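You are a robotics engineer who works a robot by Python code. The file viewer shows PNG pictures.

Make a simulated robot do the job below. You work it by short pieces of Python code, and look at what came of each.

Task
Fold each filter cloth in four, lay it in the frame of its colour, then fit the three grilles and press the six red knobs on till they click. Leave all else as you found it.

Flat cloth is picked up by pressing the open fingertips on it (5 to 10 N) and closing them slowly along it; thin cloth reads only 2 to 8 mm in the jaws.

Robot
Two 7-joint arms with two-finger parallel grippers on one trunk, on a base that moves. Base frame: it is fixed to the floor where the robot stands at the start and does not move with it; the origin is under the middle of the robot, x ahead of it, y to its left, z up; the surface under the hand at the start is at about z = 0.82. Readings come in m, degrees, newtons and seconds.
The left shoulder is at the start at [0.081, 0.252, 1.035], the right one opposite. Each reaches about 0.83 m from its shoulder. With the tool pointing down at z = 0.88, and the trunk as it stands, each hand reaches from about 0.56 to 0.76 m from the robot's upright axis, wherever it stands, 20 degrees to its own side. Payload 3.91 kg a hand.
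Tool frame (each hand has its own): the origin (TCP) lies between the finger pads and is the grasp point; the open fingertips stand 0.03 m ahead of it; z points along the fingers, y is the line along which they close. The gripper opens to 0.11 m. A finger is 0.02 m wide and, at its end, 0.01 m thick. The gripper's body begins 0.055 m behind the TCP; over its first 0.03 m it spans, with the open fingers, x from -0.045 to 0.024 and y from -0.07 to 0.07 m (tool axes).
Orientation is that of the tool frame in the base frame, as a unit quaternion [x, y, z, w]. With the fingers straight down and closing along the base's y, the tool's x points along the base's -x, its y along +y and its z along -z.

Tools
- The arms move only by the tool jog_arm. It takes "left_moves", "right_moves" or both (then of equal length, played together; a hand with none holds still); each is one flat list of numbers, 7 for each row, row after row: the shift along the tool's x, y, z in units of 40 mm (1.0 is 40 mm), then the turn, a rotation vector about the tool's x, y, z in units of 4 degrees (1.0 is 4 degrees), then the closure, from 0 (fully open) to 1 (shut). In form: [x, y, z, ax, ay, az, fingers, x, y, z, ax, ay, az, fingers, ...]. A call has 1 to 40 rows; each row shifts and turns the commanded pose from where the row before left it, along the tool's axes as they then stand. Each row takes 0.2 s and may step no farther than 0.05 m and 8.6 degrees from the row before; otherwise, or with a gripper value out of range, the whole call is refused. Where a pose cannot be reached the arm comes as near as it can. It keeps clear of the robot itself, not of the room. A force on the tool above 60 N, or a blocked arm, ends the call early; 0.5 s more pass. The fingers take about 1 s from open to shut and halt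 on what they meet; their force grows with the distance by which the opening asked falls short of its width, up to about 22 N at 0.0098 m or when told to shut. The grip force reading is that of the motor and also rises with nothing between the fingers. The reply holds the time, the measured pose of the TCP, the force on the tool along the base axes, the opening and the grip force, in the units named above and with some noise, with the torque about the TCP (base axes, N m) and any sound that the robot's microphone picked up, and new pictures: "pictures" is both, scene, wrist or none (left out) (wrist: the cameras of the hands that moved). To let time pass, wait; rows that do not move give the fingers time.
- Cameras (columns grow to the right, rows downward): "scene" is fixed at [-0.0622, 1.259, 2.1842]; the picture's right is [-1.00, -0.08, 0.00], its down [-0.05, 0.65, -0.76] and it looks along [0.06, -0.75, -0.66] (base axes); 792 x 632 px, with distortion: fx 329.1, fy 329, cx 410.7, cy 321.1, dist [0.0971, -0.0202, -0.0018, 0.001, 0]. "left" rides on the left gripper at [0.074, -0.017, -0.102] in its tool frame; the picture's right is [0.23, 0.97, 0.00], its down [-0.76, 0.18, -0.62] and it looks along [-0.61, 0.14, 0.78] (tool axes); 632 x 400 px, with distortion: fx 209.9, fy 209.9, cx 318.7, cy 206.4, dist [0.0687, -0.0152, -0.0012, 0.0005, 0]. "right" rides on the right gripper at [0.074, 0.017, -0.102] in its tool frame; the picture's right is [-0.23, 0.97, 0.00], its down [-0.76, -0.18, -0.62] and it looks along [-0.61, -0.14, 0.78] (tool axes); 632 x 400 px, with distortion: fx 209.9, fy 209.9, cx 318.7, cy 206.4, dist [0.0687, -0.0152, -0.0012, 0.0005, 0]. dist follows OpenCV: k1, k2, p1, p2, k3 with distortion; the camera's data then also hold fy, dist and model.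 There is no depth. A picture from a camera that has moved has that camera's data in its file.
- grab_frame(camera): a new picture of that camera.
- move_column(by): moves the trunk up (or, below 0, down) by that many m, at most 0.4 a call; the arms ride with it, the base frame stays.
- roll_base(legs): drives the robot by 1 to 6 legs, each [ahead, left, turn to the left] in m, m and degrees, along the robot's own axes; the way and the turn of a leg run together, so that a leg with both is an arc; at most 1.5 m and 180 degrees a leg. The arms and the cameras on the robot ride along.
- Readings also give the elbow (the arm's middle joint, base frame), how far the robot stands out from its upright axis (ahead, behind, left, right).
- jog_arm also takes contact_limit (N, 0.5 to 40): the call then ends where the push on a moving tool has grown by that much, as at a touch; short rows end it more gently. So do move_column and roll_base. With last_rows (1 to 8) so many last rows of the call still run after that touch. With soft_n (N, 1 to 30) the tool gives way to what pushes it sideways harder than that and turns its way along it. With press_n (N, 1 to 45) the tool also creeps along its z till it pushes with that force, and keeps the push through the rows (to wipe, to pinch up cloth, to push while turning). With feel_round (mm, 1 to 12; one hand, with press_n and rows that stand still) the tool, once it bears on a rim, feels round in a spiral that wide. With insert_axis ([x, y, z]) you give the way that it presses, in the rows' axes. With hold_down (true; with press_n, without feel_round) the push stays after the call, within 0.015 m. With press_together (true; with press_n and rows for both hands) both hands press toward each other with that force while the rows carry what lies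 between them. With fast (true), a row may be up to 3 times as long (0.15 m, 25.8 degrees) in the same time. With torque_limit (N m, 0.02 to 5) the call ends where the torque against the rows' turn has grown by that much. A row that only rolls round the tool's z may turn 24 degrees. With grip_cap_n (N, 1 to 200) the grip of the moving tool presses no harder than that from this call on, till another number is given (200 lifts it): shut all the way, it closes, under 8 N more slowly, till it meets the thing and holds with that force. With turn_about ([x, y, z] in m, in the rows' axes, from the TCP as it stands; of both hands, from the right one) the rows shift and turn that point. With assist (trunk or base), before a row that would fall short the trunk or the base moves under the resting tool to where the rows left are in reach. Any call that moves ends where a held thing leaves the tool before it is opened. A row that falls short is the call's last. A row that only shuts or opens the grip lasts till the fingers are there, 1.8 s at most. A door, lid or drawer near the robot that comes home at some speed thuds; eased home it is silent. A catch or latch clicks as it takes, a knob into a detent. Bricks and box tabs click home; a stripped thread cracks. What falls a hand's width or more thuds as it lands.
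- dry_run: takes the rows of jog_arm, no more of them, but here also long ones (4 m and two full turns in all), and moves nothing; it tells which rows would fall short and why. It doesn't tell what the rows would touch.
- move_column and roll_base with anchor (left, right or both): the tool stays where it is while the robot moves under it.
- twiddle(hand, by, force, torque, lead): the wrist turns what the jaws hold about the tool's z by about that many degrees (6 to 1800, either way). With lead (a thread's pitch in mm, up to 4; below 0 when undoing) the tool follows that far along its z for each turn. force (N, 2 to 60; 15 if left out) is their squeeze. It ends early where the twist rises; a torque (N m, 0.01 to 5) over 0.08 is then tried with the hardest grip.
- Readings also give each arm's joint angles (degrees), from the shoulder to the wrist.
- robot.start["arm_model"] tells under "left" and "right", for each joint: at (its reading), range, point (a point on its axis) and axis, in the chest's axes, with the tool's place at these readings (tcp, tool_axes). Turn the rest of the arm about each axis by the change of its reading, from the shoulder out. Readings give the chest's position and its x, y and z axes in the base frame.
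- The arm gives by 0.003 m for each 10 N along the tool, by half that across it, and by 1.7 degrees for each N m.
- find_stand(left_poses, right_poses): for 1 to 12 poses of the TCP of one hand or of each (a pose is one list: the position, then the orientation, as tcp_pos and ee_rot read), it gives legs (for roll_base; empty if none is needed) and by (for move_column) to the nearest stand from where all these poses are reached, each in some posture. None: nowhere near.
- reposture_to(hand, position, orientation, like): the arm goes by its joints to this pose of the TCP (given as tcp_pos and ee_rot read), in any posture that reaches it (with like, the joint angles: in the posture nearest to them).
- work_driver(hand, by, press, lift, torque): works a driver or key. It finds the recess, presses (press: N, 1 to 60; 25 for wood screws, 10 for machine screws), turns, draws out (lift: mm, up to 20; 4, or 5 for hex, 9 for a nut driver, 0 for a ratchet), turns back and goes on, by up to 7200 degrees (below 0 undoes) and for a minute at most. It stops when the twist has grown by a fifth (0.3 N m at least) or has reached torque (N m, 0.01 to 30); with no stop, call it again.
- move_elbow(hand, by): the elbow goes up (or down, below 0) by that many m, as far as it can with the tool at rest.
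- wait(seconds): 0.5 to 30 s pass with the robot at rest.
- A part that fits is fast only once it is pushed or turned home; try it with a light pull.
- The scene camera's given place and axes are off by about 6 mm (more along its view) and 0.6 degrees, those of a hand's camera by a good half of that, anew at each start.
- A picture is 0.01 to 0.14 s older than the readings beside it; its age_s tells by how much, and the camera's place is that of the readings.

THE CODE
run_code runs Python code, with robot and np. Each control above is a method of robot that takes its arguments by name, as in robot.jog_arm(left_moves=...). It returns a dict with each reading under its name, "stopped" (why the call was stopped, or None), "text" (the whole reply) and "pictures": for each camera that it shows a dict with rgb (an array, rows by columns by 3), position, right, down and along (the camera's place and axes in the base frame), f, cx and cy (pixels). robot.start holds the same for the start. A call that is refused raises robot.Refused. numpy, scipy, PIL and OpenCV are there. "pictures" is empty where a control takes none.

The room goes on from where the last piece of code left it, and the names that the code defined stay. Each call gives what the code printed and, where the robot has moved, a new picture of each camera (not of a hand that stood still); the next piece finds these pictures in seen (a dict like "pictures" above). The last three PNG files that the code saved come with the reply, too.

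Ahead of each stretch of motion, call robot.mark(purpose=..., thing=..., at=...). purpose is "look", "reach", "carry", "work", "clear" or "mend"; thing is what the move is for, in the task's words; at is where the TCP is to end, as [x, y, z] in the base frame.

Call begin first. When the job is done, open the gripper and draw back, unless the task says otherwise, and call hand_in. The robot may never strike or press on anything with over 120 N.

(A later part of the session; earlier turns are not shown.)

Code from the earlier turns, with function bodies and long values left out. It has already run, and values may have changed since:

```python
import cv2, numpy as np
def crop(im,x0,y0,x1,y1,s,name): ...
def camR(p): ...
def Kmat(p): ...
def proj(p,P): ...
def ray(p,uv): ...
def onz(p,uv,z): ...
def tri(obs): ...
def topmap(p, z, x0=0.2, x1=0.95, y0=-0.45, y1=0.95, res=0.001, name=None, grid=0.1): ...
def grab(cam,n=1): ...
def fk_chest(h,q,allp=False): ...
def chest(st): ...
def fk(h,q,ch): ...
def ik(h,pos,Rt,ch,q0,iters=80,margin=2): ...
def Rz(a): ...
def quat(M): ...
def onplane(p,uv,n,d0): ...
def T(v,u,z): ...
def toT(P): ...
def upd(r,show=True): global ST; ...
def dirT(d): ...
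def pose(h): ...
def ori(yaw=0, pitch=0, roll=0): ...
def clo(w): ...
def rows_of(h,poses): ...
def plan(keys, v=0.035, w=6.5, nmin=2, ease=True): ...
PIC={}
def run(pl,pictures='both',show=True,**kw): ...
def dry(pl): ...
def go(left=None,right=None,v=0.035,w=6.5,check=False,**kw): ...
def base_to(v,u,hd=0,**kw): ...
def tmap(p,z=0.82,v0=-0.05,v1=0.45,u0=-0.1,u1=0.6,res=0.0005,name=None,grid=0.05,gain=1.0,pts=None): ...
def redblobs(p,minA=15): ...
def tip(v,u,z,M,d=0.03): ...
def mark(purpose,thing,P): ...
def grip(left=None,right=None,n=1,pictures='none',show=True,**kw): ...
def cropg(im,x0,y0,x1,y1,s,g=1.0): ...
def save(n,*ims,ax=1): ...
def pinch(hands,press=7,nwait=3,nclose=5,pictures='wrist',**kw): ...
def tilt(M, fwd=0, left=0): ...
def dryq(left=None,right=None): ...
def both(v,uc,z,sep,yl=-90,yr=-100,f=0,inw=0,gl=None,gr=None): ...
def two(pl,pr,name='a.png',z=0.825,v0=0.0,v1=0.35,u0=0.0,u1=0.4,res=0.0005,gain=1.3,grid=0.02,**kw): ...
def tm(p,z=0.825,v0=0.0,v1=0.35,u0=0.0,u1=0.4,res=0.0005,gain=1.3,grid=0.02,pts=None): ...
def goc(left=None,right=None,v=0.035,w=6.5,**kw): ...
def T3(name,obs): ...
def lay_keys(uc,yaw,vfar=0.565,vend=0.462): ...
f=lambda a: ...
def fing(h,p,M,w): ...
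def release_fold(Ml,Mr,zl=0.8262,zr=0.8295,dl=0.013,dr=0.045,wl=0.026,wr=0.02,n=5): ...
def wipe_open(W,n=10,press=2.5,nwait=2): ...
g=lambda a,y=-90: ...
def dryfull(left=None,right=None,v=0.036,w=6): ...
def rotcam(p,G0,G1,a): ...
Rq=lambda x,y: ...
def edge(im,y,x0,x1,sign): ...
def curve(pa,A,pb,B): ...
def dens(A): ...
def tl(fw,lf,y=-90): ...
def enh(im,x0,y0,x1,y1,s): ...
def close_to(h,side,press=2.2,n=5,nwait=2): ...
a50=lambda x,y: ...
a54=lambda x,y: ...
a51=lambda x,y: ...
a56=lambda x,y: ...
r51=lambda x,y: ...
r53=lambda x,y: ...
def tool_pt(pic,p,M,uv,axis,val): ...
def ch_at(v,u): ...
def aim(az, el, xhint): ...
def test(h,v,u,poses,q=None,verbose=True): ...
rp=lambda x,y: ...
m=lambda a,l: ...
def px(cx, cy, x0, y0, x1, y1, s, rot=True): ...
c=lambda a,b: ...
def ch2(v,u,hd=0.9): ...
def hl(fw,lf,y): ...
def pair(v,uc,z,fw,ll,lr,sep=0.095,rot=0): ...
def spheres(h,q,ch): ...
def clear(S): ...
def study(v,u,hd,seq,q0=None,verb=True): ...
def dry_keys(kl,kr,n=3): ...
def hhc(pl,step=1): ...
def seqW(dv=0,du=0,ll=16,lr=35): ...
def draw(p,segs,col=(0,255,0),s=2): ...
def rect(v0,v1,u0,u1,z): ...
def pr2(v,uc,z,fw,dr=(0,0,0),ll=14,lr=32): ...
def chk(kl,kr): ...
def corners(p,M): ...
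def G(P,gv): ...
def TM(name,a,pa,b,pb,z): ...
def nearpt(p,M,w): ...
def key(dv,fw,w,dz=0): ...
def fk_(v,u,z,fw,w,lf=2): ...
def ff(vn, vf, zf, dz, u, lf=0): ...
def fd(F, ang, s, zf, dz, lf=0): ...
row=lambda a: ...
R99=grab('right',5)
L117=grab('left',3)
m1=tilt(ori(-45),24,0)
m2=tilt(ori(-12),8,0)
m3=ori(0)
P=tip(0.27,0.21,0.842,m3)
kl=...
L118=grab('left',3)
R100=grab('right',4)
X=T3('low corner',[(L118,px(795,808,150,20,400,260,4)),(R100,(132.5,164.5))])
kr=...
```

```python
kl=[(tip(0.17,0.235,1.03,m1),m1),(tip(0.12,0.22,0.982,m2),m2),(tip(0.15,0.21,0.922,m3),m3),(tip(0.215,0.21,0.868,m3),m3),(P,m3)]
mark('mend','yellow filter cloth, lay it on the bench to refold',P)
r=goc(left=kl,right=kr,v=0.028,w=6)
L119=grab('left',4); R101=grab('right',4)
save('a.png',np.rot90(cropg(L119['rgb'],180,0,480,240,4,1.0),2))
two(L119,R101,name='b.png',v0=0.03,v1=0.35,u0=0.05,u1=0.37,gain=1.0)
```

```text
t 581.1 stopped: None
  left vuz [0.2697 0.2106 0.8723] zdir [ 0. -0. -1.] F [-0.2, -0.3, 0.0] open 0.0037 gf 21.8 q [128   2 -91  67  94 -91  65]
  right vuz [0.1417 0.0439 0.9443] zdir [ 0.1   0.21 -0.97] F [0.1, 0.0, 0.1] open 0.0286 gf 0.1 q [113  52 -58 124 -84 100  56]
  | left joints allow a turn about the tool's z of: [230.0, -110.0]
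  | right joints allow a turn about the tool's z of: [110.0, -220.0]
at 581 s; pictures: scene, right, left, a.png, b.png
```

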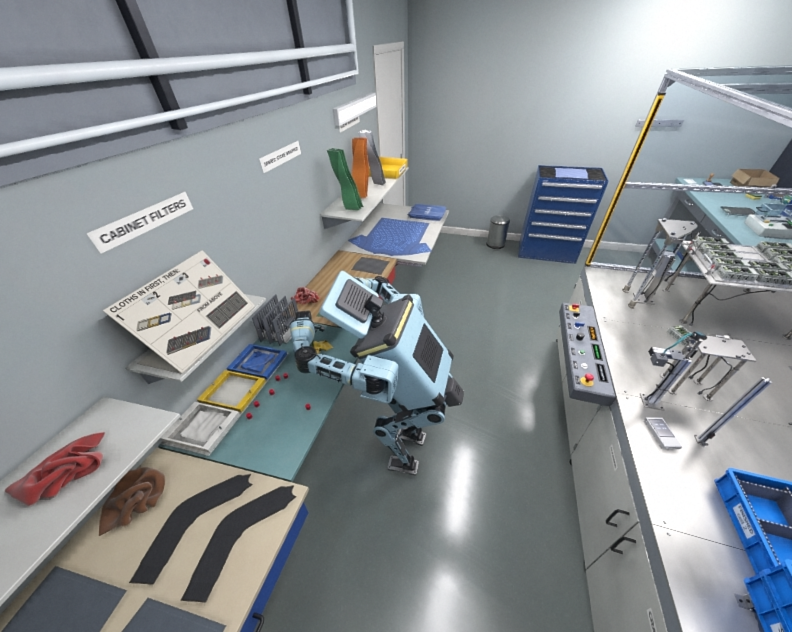

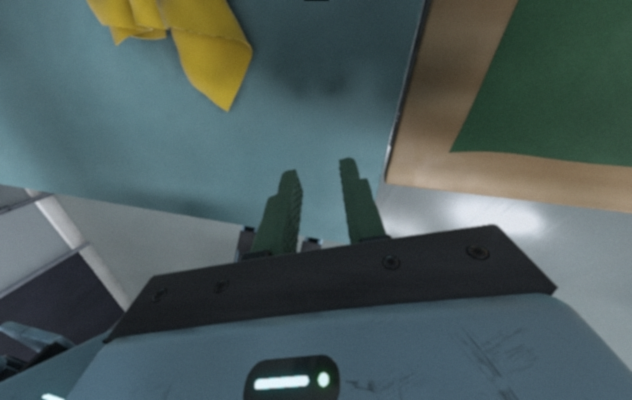

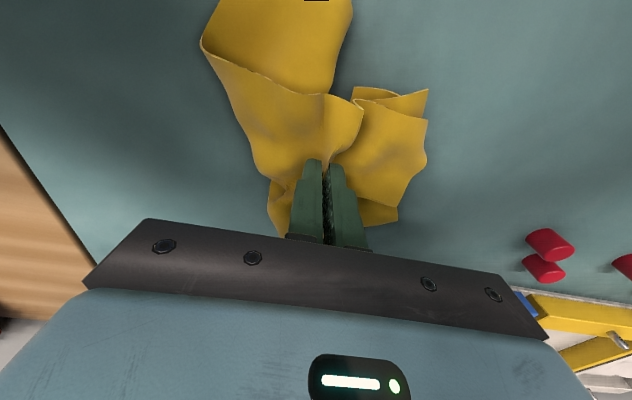

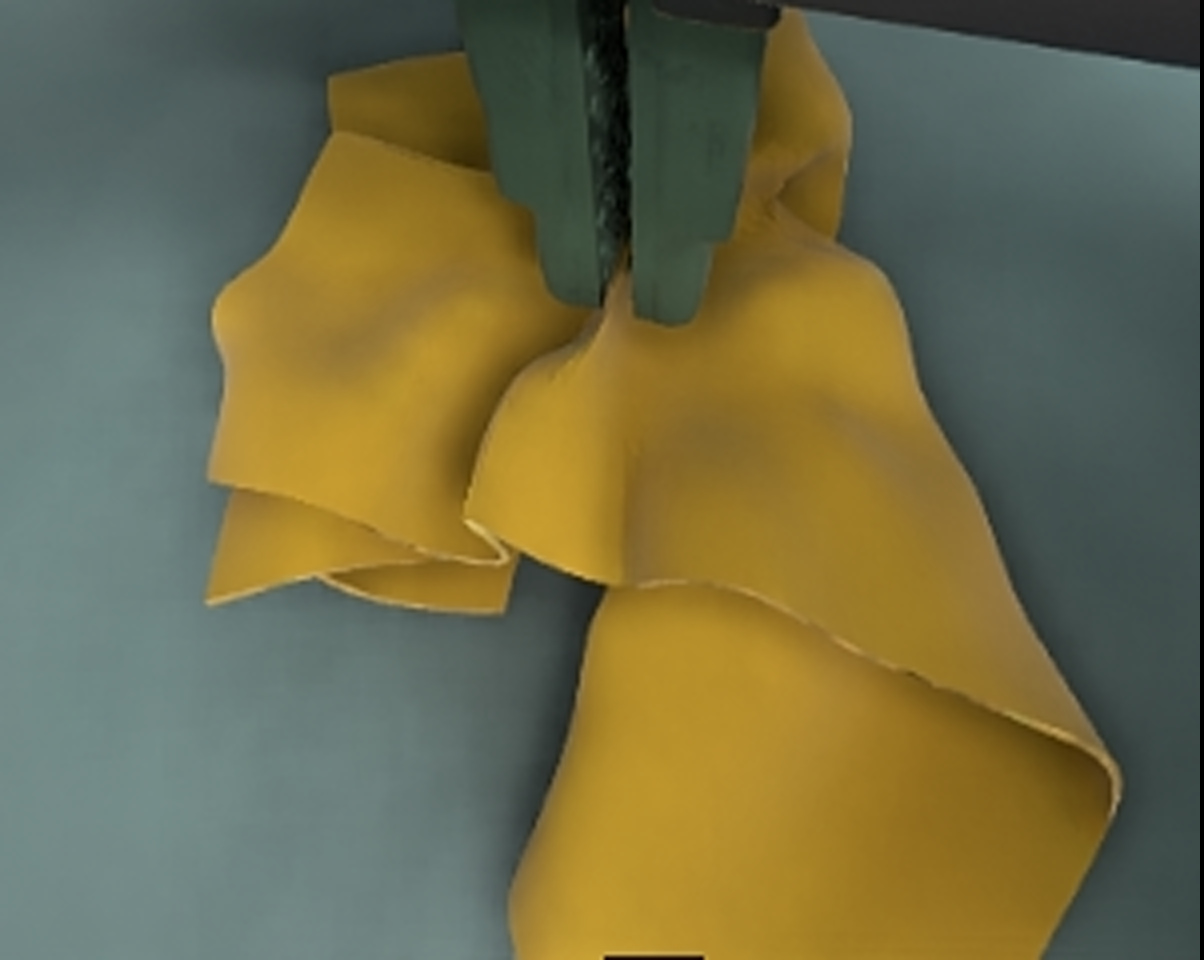

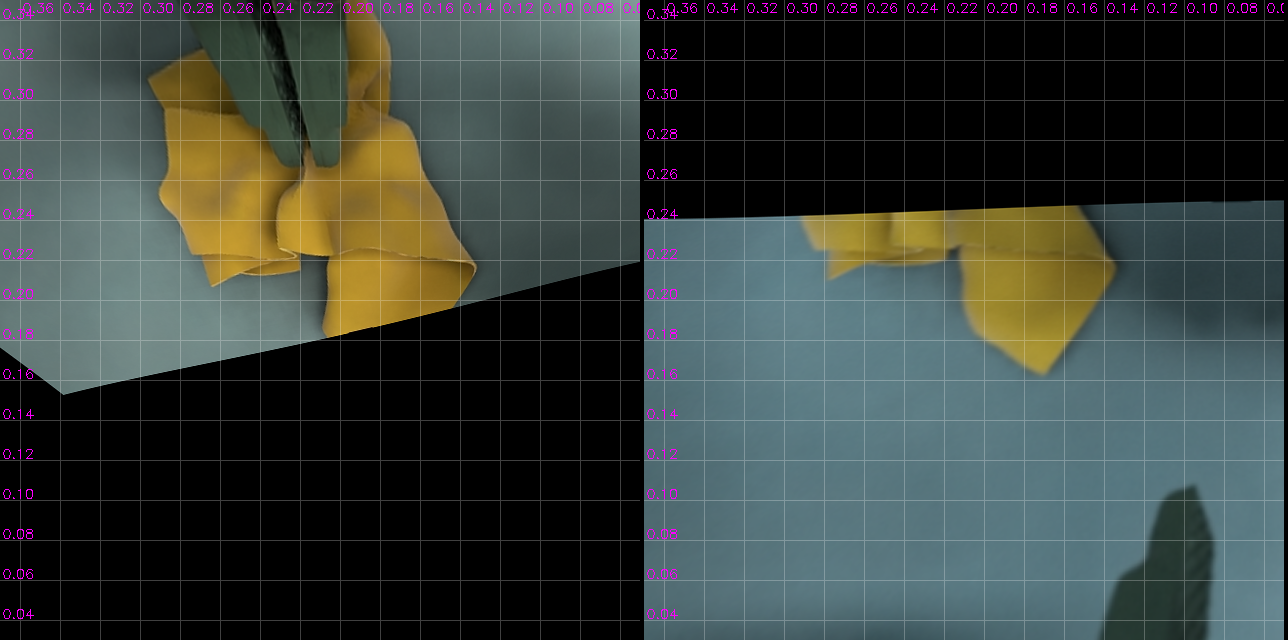

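```python
Mc=ori(-124); Cn=np.array([0.162,0.170]); hx=dirT(Mc[:,0])[:2]; hy=dirT(Mc[:,1])[:2]; print(hx,hy)
ctr=Cn+hx*0.015+hy*0.016; print(ctr)
Ml=tilt(ori(-62),0,-22); ml=tilt(ori(-20),0,-5)
kl=[(tip(0.269,0.21,0.844,m3),m3,clo(0.022)),(tip(0.262,0.218,0.878,m3),m3,clo(0.028)),(tip(0.225,0.275,0.905,ml),ml,clo(0.028)),(tip(0.185,0.325,0.905,Ml),Ml,clo(0.028))]
Mr1=hl(3,7,-142)
kr=[(None,),(None,),(tip(0.165,0.105,0.895,Mr1),Mr1,clo(0.027)),(tip(ctr[0]-0.002,ctr[1]-0.003,0.856,Mc),Mc,clo(0.027))]
print(chk(kl,kr),dryfull(left=kl,right=kr))
mark('mend','yellow filter cloth, first corner',tip(ctr[0],ctr[1],0.826,Mc))
r=goc(left=kl,right=kr,v=[0.0012,0.02,0.03,0.028],w=7.5)
L120=grab('left',4); R102=grab('right',5)
pts=fing('right',tip(*ctr,0.825,Mc),Mc,0.026)
two(L120,R102,v0=0.12,v1=0.26,u0=0.10,u1=0.24,res=0.00025,gain=1.0,pts=pts)
save('b.png',np.rot90(cropg(L120['rgb'],100,0,400,250,3,1.0),2),np.rot90(cropg(R102['rgb'],220,40,440,250,3.5,1.0),2))
```

```text
[0.5592 0.829 ] [ 0.829  -0.5592]
[0.1837 0.1735]
((0.092, 'bench10'), (0.101, 'bench10'), 0.039) (15, 'every row is in reach')
t 584.3 stopped: None
  left vuz [0.1854 0.3351 0.9338] zdir [ 0.   -0.37 -0.93] F [-0.1, -0.7, -0.4] open 0.0269 gf 0.0 q [122  38 -74 108 101 -84   9]
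  right vuz [0.1827 0.17   0.8863] zdir [-0. -0. -1.] F [0.4, 0.1, -0.3] open 0.0286 gf 0.0 q [121  25 -78 104 -90 100  24]
  | left joints allow a turn about the tool's z of: [180.0, -160.0]
  | right joints allow a turn about the tool's z of: [150.0, -190.0]
at 584 s; pictures: scene, right, left, a.png, b.png
```

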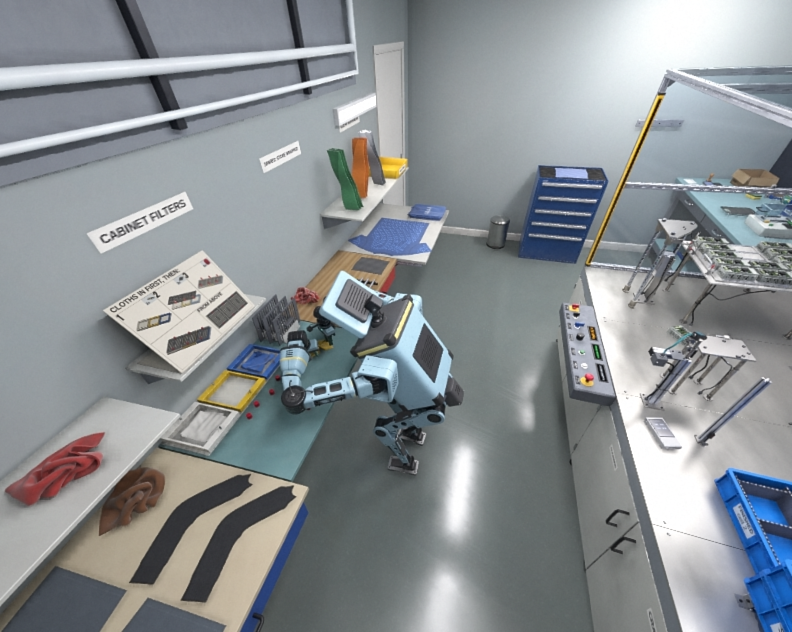

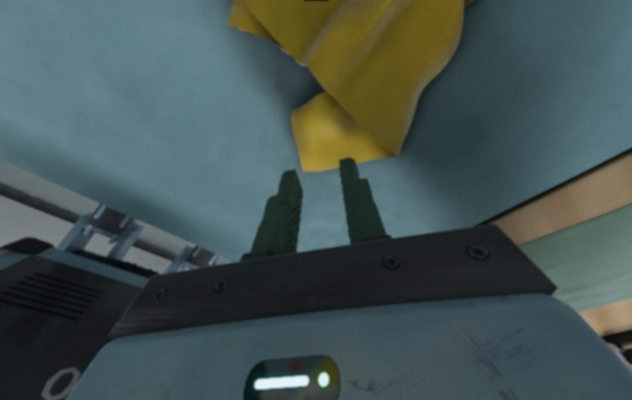

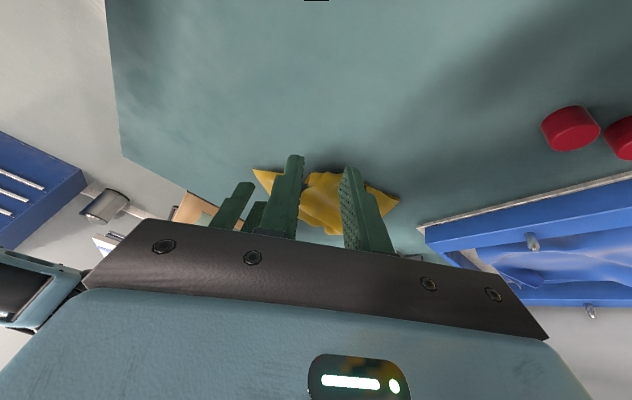

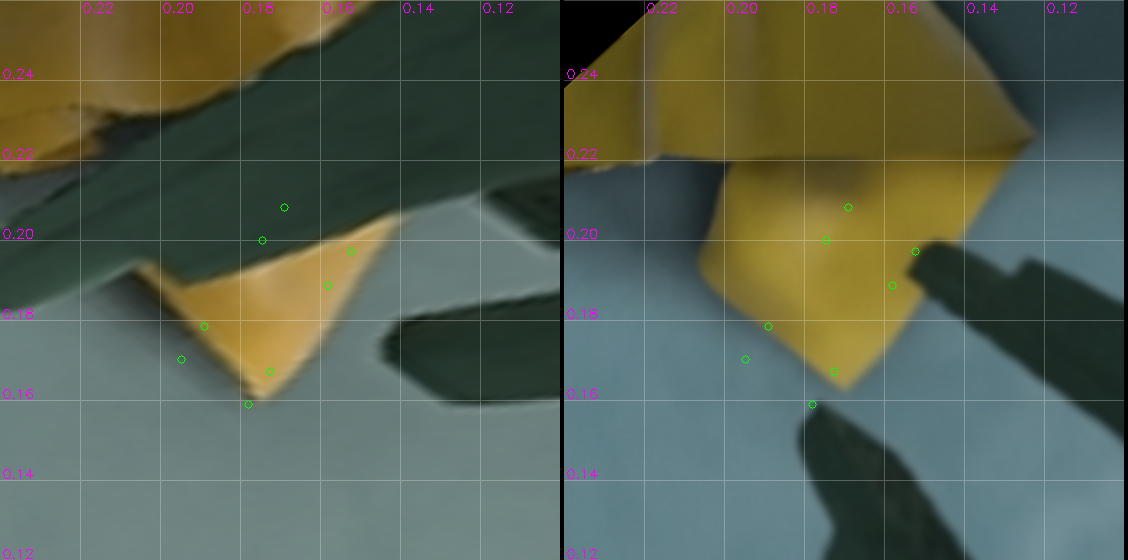

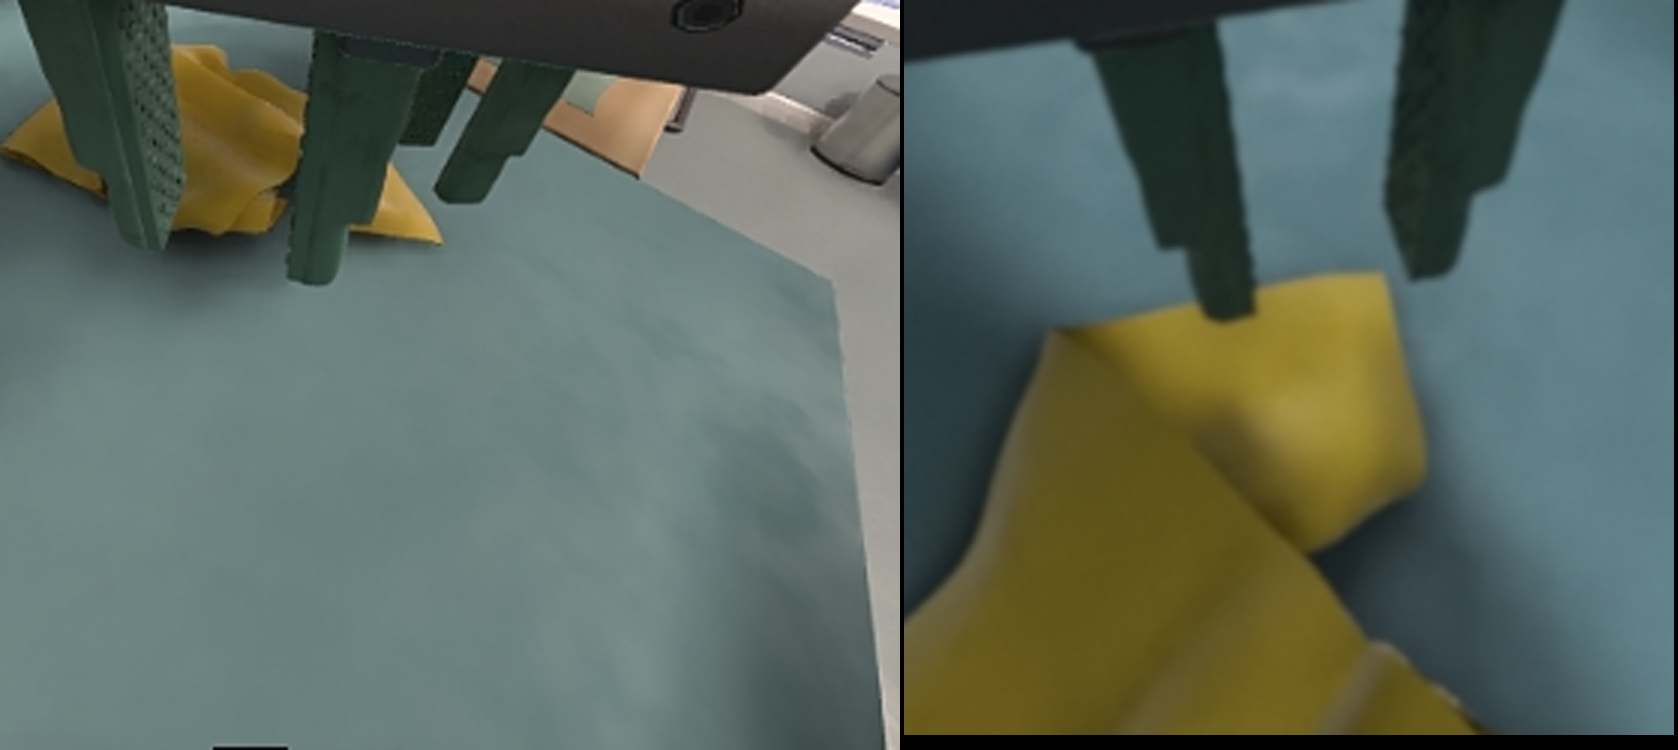

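```python
ctr=np.array([0.162,0.1705])+hx*0.015+hy*0.017
P=tip(ctr[0],ctr[1],0.8265,Mc)
mark('mend','yellow filter cloth, first corner',P)
r=goc(right=[(tip(ctr[0]-0.001,ctr[1]-0.001,0.84,Mc),Mc),(P,Mc,clo(0.026))],v=0.014,pictures='wrist',show=False)
a=np.rot90(cropg(PIC['right']['rgb'],220,40,440,250,3.5,1.0),2)
r=pinch(['right'],press=4.5,nwait=3,nclose=5)
R103=grab('right',4); L121=grab('left',3)
save('a.png',a,np.rot90(cropg(R103['rgb'],220,40,440,250,3.5,1.0),2))
save('b.png',np.rot90(cropg(L121['rgb'],210,130,380,240,6,1.0),2))
```

```text
t 593.0 stopped: None
  left vuz [0.1852 0.3349 0.9339] zdir [ 0.   -0.37 -0.93] F [-0.4, -0.5, -0.5] open 0.0269 gf 0.1 q [122  38 -74 108 100 -84  10]
  right vuz [0.1843 0.1737 0.8553] zdir [ 0.  0. -1.] F [0.3, -0.3, 4.3] open 0.0068 gf 3.0 q [118  25 -80 104 -94  98  23]
  | right joints allow a turn about the tool's z of: [150.0, -190.0]
at 593 s; pictures: scene, right, a.png, b.png
```

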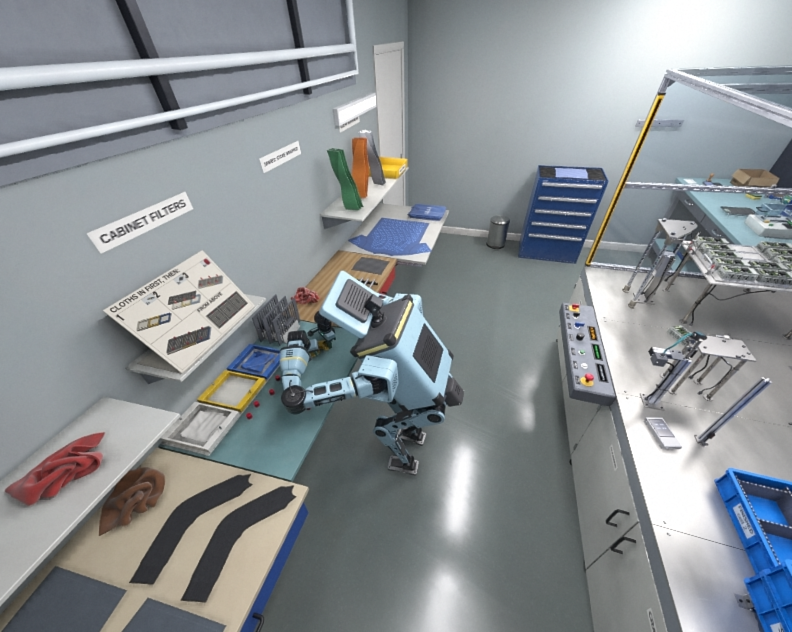

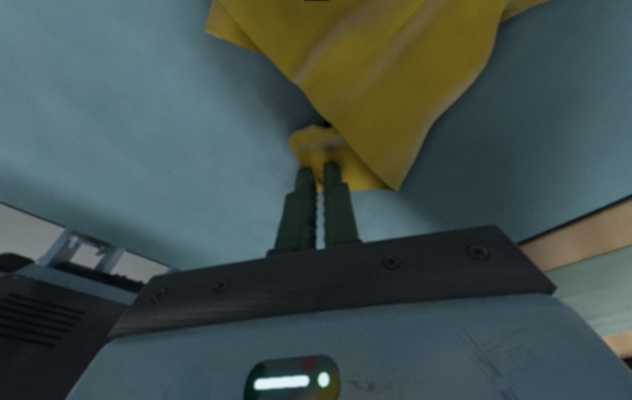

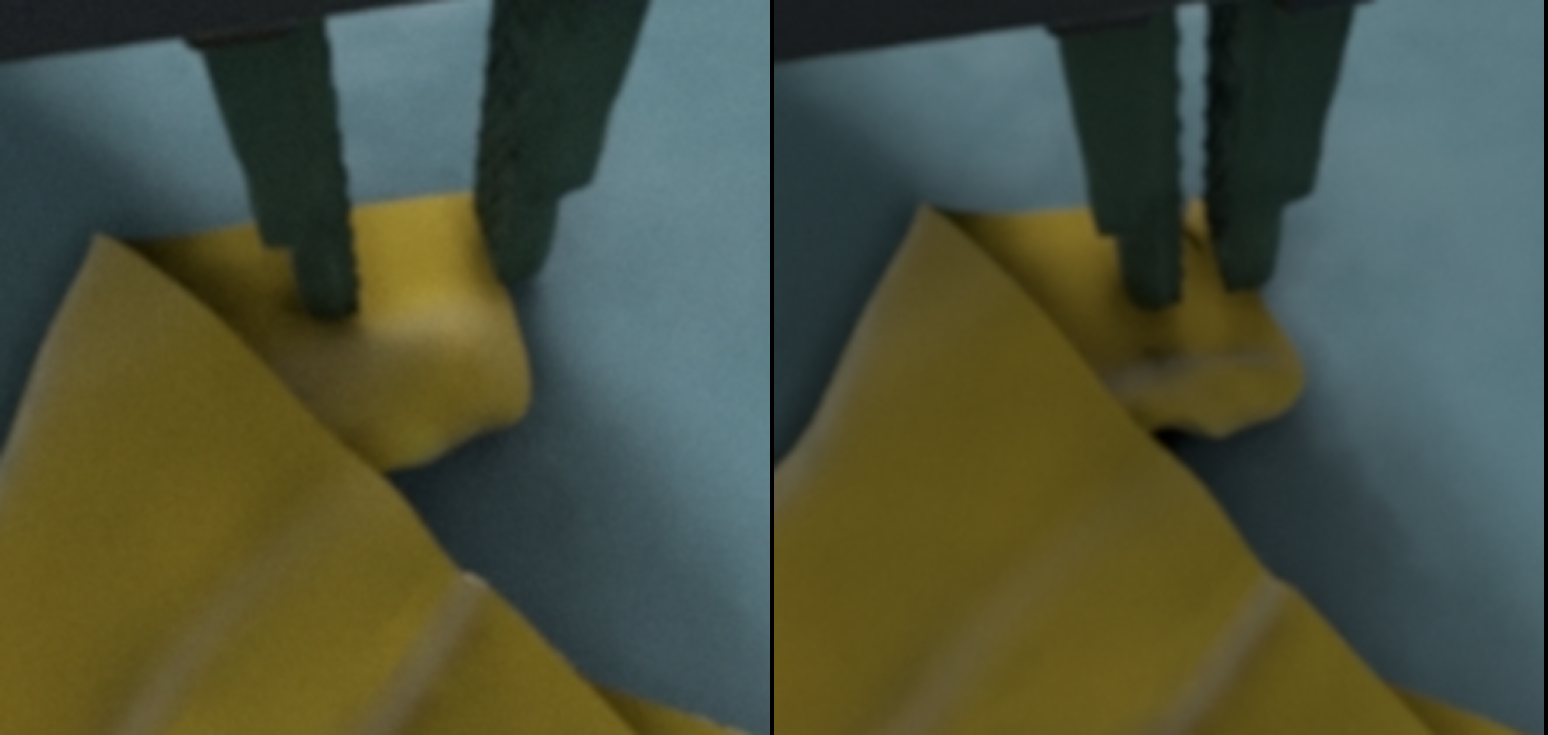

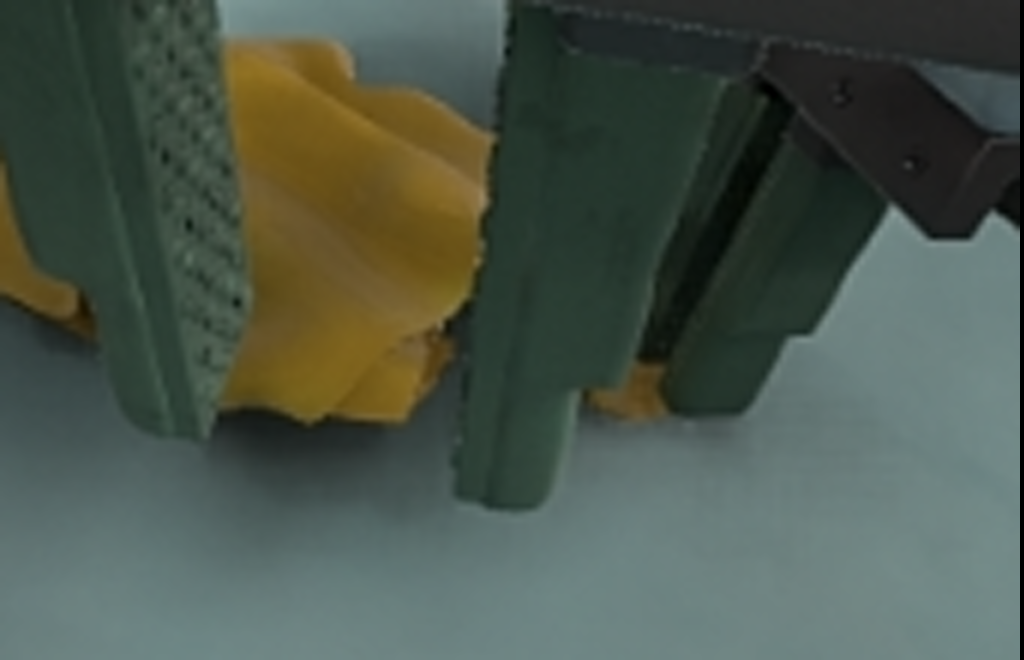

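```python
p0,M0=pose('right')
Ml=tilt(ori(-90),0,-58); ml=tilt(ori(-75),0,-36)
Mb=tilt(ori(-100),10,18); Ma=tilt(ori(-105),5,12); Mq=tilt(ori(-118),0,4)
P=tip(0.22,0.14,1.175,Mb)
kr=[(p0+[0,0,0.005],M0),(tip(0.17,0.145,0.875,Mq),Mq),(tip(0.175,0.115,1.03,Ma),Ma),(P,Mb)]
kl=[(None,),(None,),(tip(0.18,0.365,0.95,ml),ml),(tip(0.19,0.35,0.985,Ml),Ml,clo(0.06))]
print(chk(kl,kr),dryfull(left=kl,right=kr,v=0.028))
mark('mend','yellow filter cloth, let it fall open',P)
r=goc(left=kl,right=kr,v=[0.002,0.016,0.027,0.027],w=6)
upd(robot.wait(seconds=2.5),False)
L122=grab('left',2); R104=grab('right',3); S6=grab('scene',4)
save('a.png',cropg(L122['rgb'],180,0,460,250,4,1.0),cropg(R104['rgb'],200,30,440,250,3.5,1.0))
uv=proj(S6,T(0.22,0.14,1.0))
save('b.png',cropg(S6['rgb'],int(uv[0])-40,int(uv[1])-50,int(uv[0])+40,int(uv[1])+50,9,1.0))
```

```text
((0.097, 'bench6'), (0.079, 'bench9'), 0.052) (15, 'every row is in reach')
t 597.4 stopped: None
  left vuz [0.1899 0.3763 1.0004] zdir [ 0.   -0.85 -0.52] F [-0.4, -0.6, -0.7] open 0.0609 gf 0.1 q [106  52 -54 109 121 -66 -38]
  right vuz [0.214  0.1308 1.2008] zdir [ 0.17  0.31 -0.94] F [0.6, 0.0, -0.3] open 0.002 gf 19.9 q [149  26 -64  78 -72 108 -16]
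  | left joints allow a turn about the tool's z of: [140.0, -240.0]
  | right joints allow a turn about the tool's z of: [190.0, -150.0]
at 601 s; pictures: scene, right, left, a.png, b.png
```

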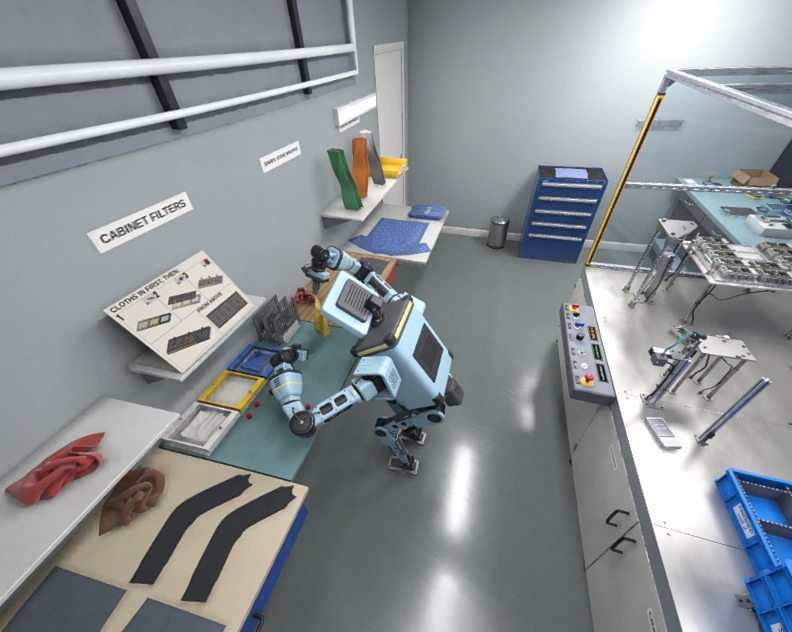

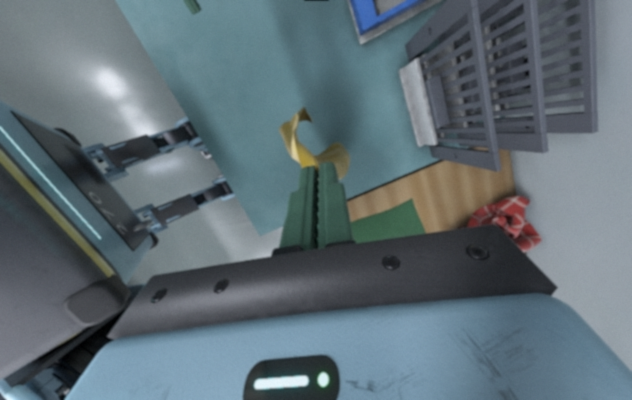

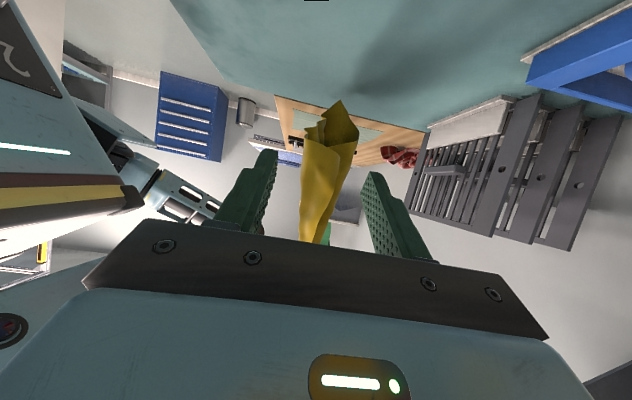

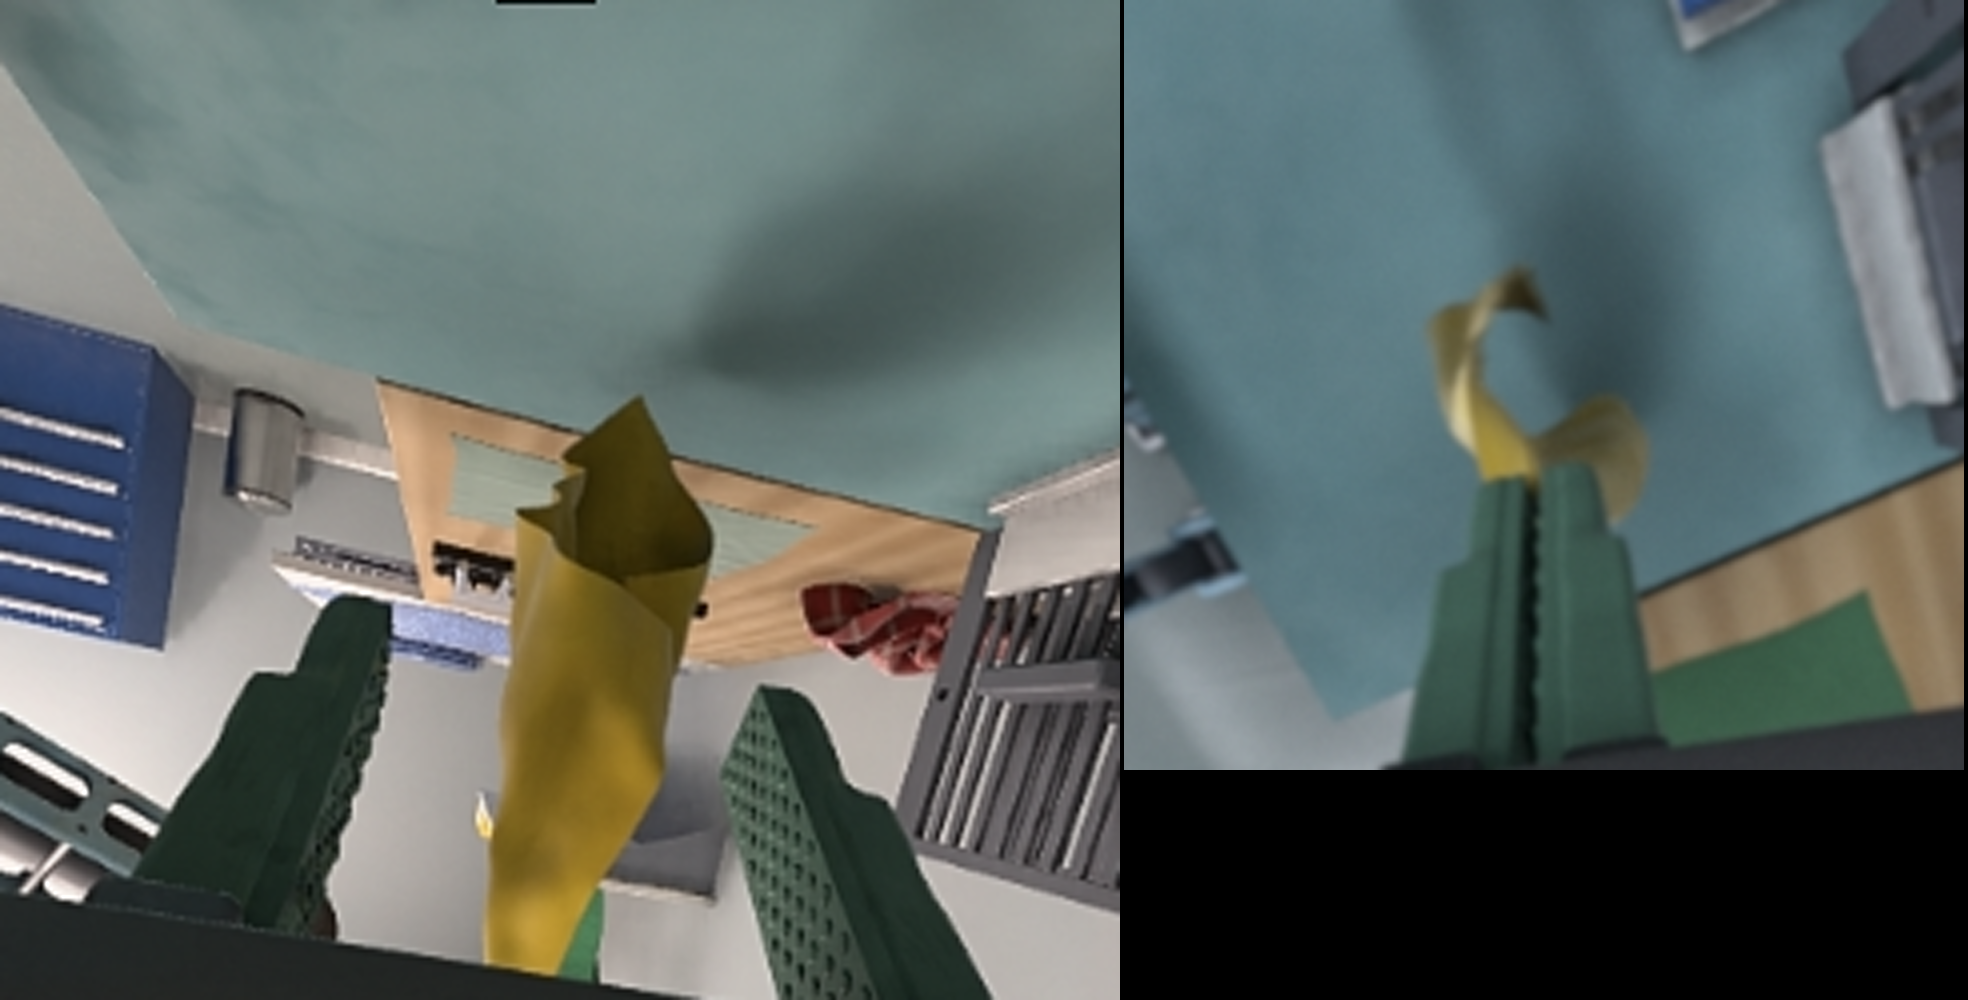

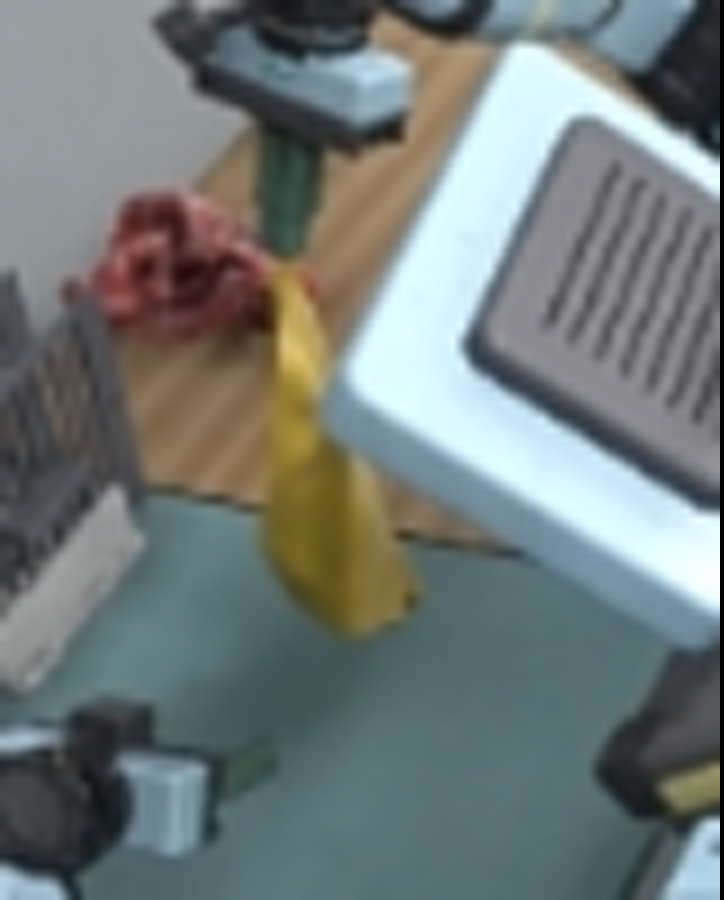

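```python
L122=grab('left',4); R104=grab('right',6)
save('a.png',np.rot90(cropg(L122['rgb'],280,90,380,245,7,1.4),2),cropg(R104['rgb'],265,90,365,190,9,1.1))
print(toT(L122['position']),toT(R104['position']))
for uv in [(311,120),(303,108),(281,124),(340,146)]:
    print(uv,[(z,np.round(proj(L122,onz(R104,np.array(uv,float),z)[0]),0).tolist(),toT(onz(R104,np.array(uv,float),z))[0][:2].round(3).tolist()) for z in(0.93,0.96,0.99,1.02)])
```

```text
[0.1727 0.5021 0.9893] [0.2237 0.1645 1.3215]
(311, 120) [(0.93, [344.0, 146.0], [0.237, 0.189]), (0.96, [339.0, 166.0], [0.236, 0.187]), (0.99, [334.0, 186.0], [0.235, 0.185]), (1.02, [329.0, 205.0], [0.234, 0.183])]
(303, 108) [(0.93, [344.0, 143.0], [0.232, 0.211]), (0.96, [339.0, 165.0], [0.232, 0.207]), (0.99, [333.0, 186.0], [0.231, 0.204]), (1.02, [328.0, 206.0], [0.23, 0.2])]
(281, 124) [(0.93, [311.0, 137.0], [0.188, 0.203]), (0.96, [309.0, 159.0], [0.19, 0.2]), (0.99, [307.0, 181.0], [0.193, 0.197]), (1.02, [305.0, 201.0], [0.196, 0.194])]
(340, 146) [(0.93, [352.0, 155.0], [0.268, 0.13]), (0.96, [347.0, 171.0], [0.264, 0.133]), (0.99, [342.0, 188.0], [0.261, 0.135]), (1.02, [337.0, 204.0], [0.258, 0.138])]
at 604 s; pictures: a.png
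```

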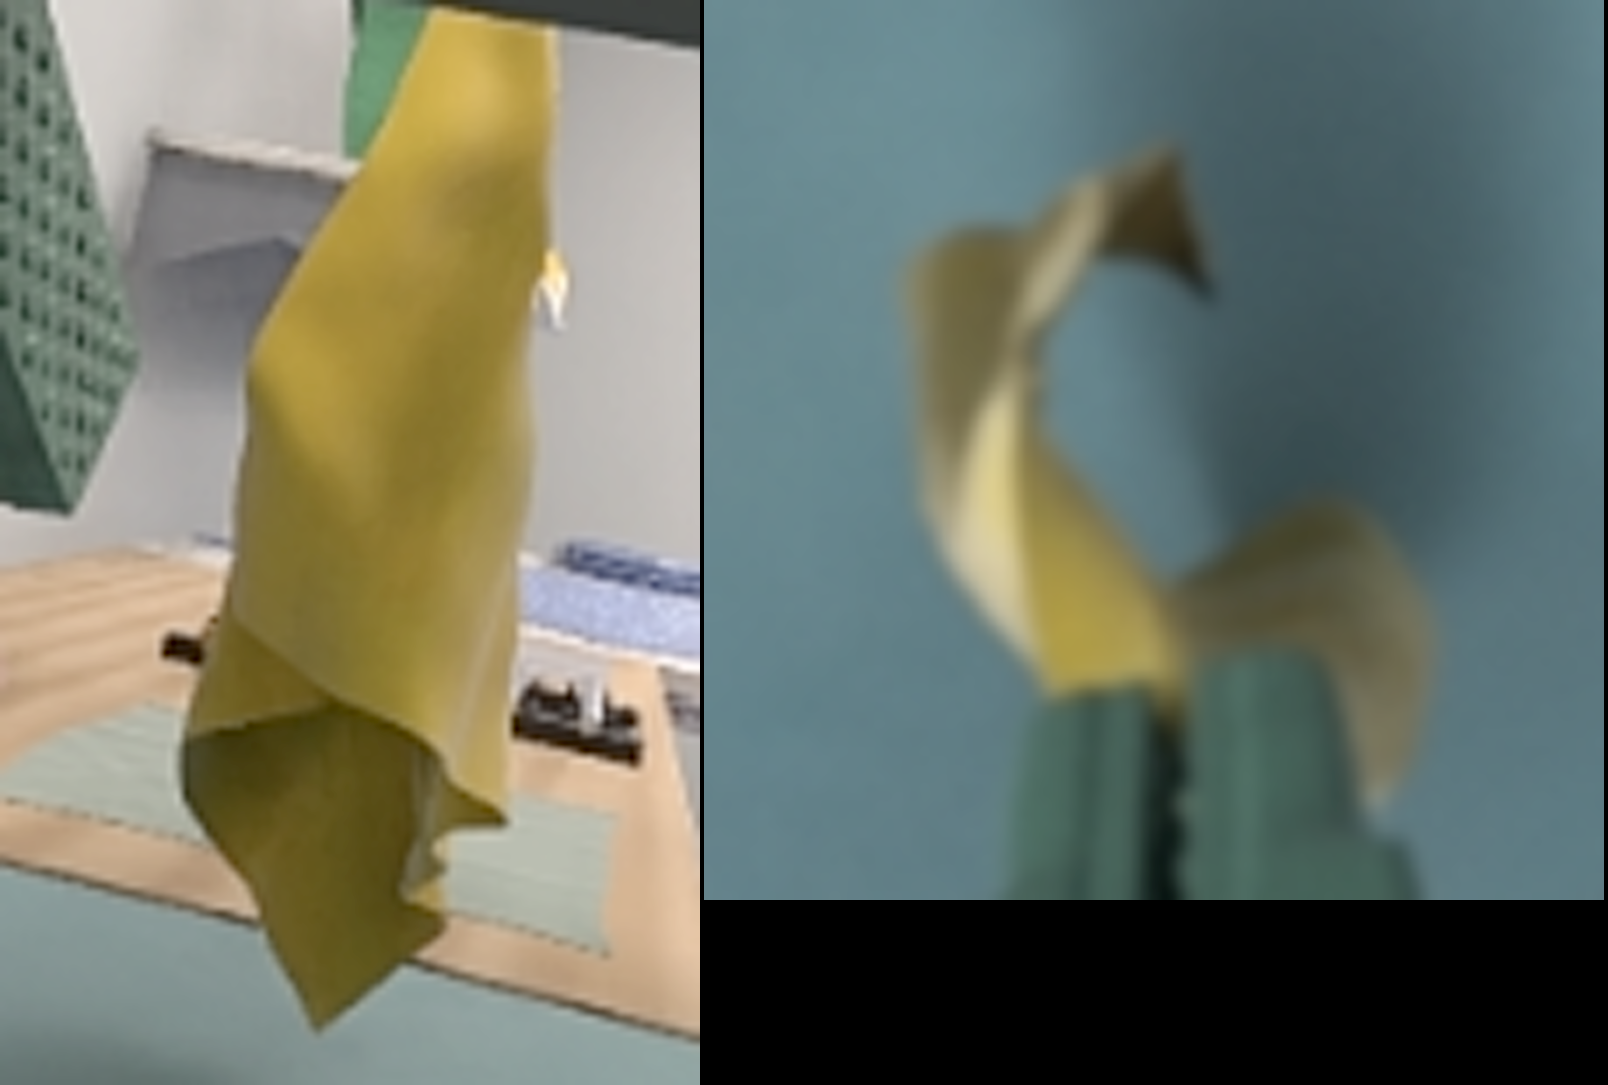

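```python
cl=lambda a,b: px(a,b,280,90,380,245,7); cr=lambda a,b: px(a-704,b,265,90,365,190,9,False)
Xa=T3('tip',[(L122,cl(238,620)),(R104,cr(1212,297))])
Xb=T3('bend',[(L122,cl(250,370)),(R104,cr(1170,150))])
Xc=T3('bend/tip swapped',[(L122,cl(238,620)),(R104,cr(1170,150))])
Xd=T3('swapped2',[(L122,cl(250,370)),(R104,cr(1212,297))])
Xe=T3('low fold',[(L122,cl(505,822)),(R104,cr(905,270))])
print(toT(pose('right')[0]+0.03*pose('right')[1][:,2]))
```

```text
tip [0.248  0.1777 0.9416] [[np.float64(1.7), np.float64(0.5)], [np.float64(-1.3), np.float64(1.0)]]
bend [0.2491 0.1981 0.995 ] [[np.float64(-0.1), np.float64(-0.0)], [np.float64(0.1), np.float64(-0.1)]]
bend/tip swapped [0.2465 0.2018 0.9454] [[np.float64(4.4), np.float64(1.3)], [np.float64(-3.2), np.float64(2.6)]]
swapped2 [0.2506 0.1773 0.9951] [[np.float64(-2.3), np.float64(-0.7)], [np.float64(2.1), np.float64(-1.8)]]
low fold [0.1894 0.2065 0.9193] [[np.float64(7.2), np.float64(1.2)], [np.float64(-5.0), np.float64(2.5)]]
[0.2191 0.1399 1.1724]
at 604 s; pictures: none, as the robot has not moved
```

```python
Ml=tilt(ori(-90),0,-76)
kl=[(tip(0.185,0.315,0.98,tilt(ori(-90),0,-68)),tilt(ori(-90),0,-68),clo(0.045)),(tip(0.18,0.265,0.972,Ml),Ml,clo(0.034))]
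for fw,lf in[(-8,8),(-3,8),(0,10),(5,12),(10,15)]:
    Mb2=tilt(ori(5),fw,lf); Mb1=tilt(ori(-48),(10+fw)/2,(18+lf)/2)
    kr=[(tip(0.22,0.14,1.178,Mb1),Mb1),(tip(0.22,0.14,1.18,Mb2),Mb2)]
    t=dryfull(left=kl,right=kr,v=0.02,w=6); print(fw,lf,t)
    if t[1].startswith('every'): break
print(chk(kl,kr))
```

```text
-8 8 (19, 'every row is in reach')
((0.04, 'bench6'), (0.159, 'shelf9'), 0.274)
at 604 s; pictures: scene
```

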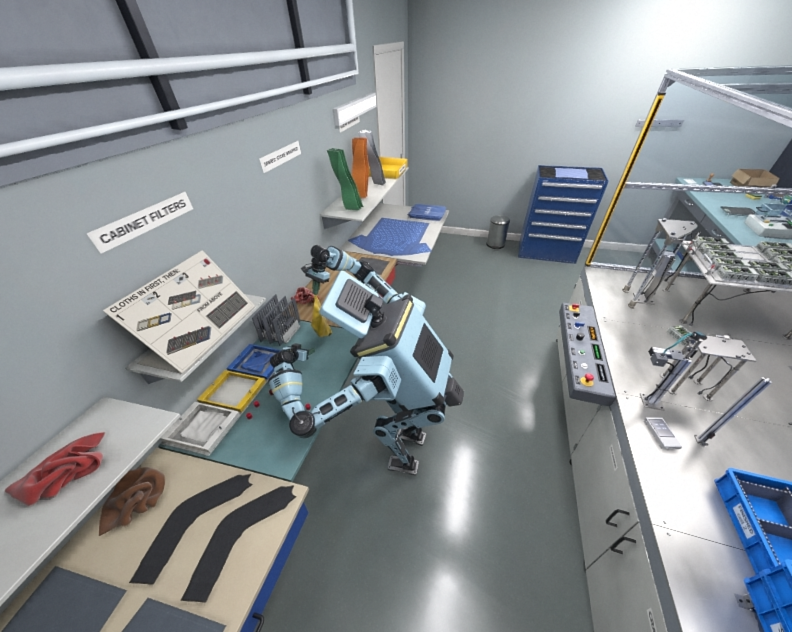

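```python
mark('mend','yellow filter cloth, second corner',tip(0.18,0.15,0.955,Ml))
r=goc(left=kl,right=kr,v=0.02,w=6)
upd(robot.wait(seconds=2.0),False)
L123=grab('left',3); R105=grab('right',4)
save('a.png',np.rot90(cropg(L123['rgb'],260,80,400,245,6,1.4),2),cropg(R105['rgb'],255,70,385,200,7,1.1))
```

```text
t 608.6 stopped: None
  left vuz [0.18   0.2938 0.9783] zdir [-0.   -0.97 -0.25] F [-0.3, -0.8, -0.4] open 0.0354 gf 0.1 q [ 95  45 -55 114 120 -46 -42]
  right vuz [0.225  0.1362 1.2099] zdir [-0.14  0.14 -0.98] F [0.1, 0.2, -0.3] open 0.002 gf 19.9 q [ 166   12 -100   50  -44  116 -138]
  | left joints allow a turn about the tool's z of: [140.0, -240.0]
  | right joints allow a turn about the tool's z of: [310.0, -30.0]
at 611 s; pictures: scene, right, left, a.png
```

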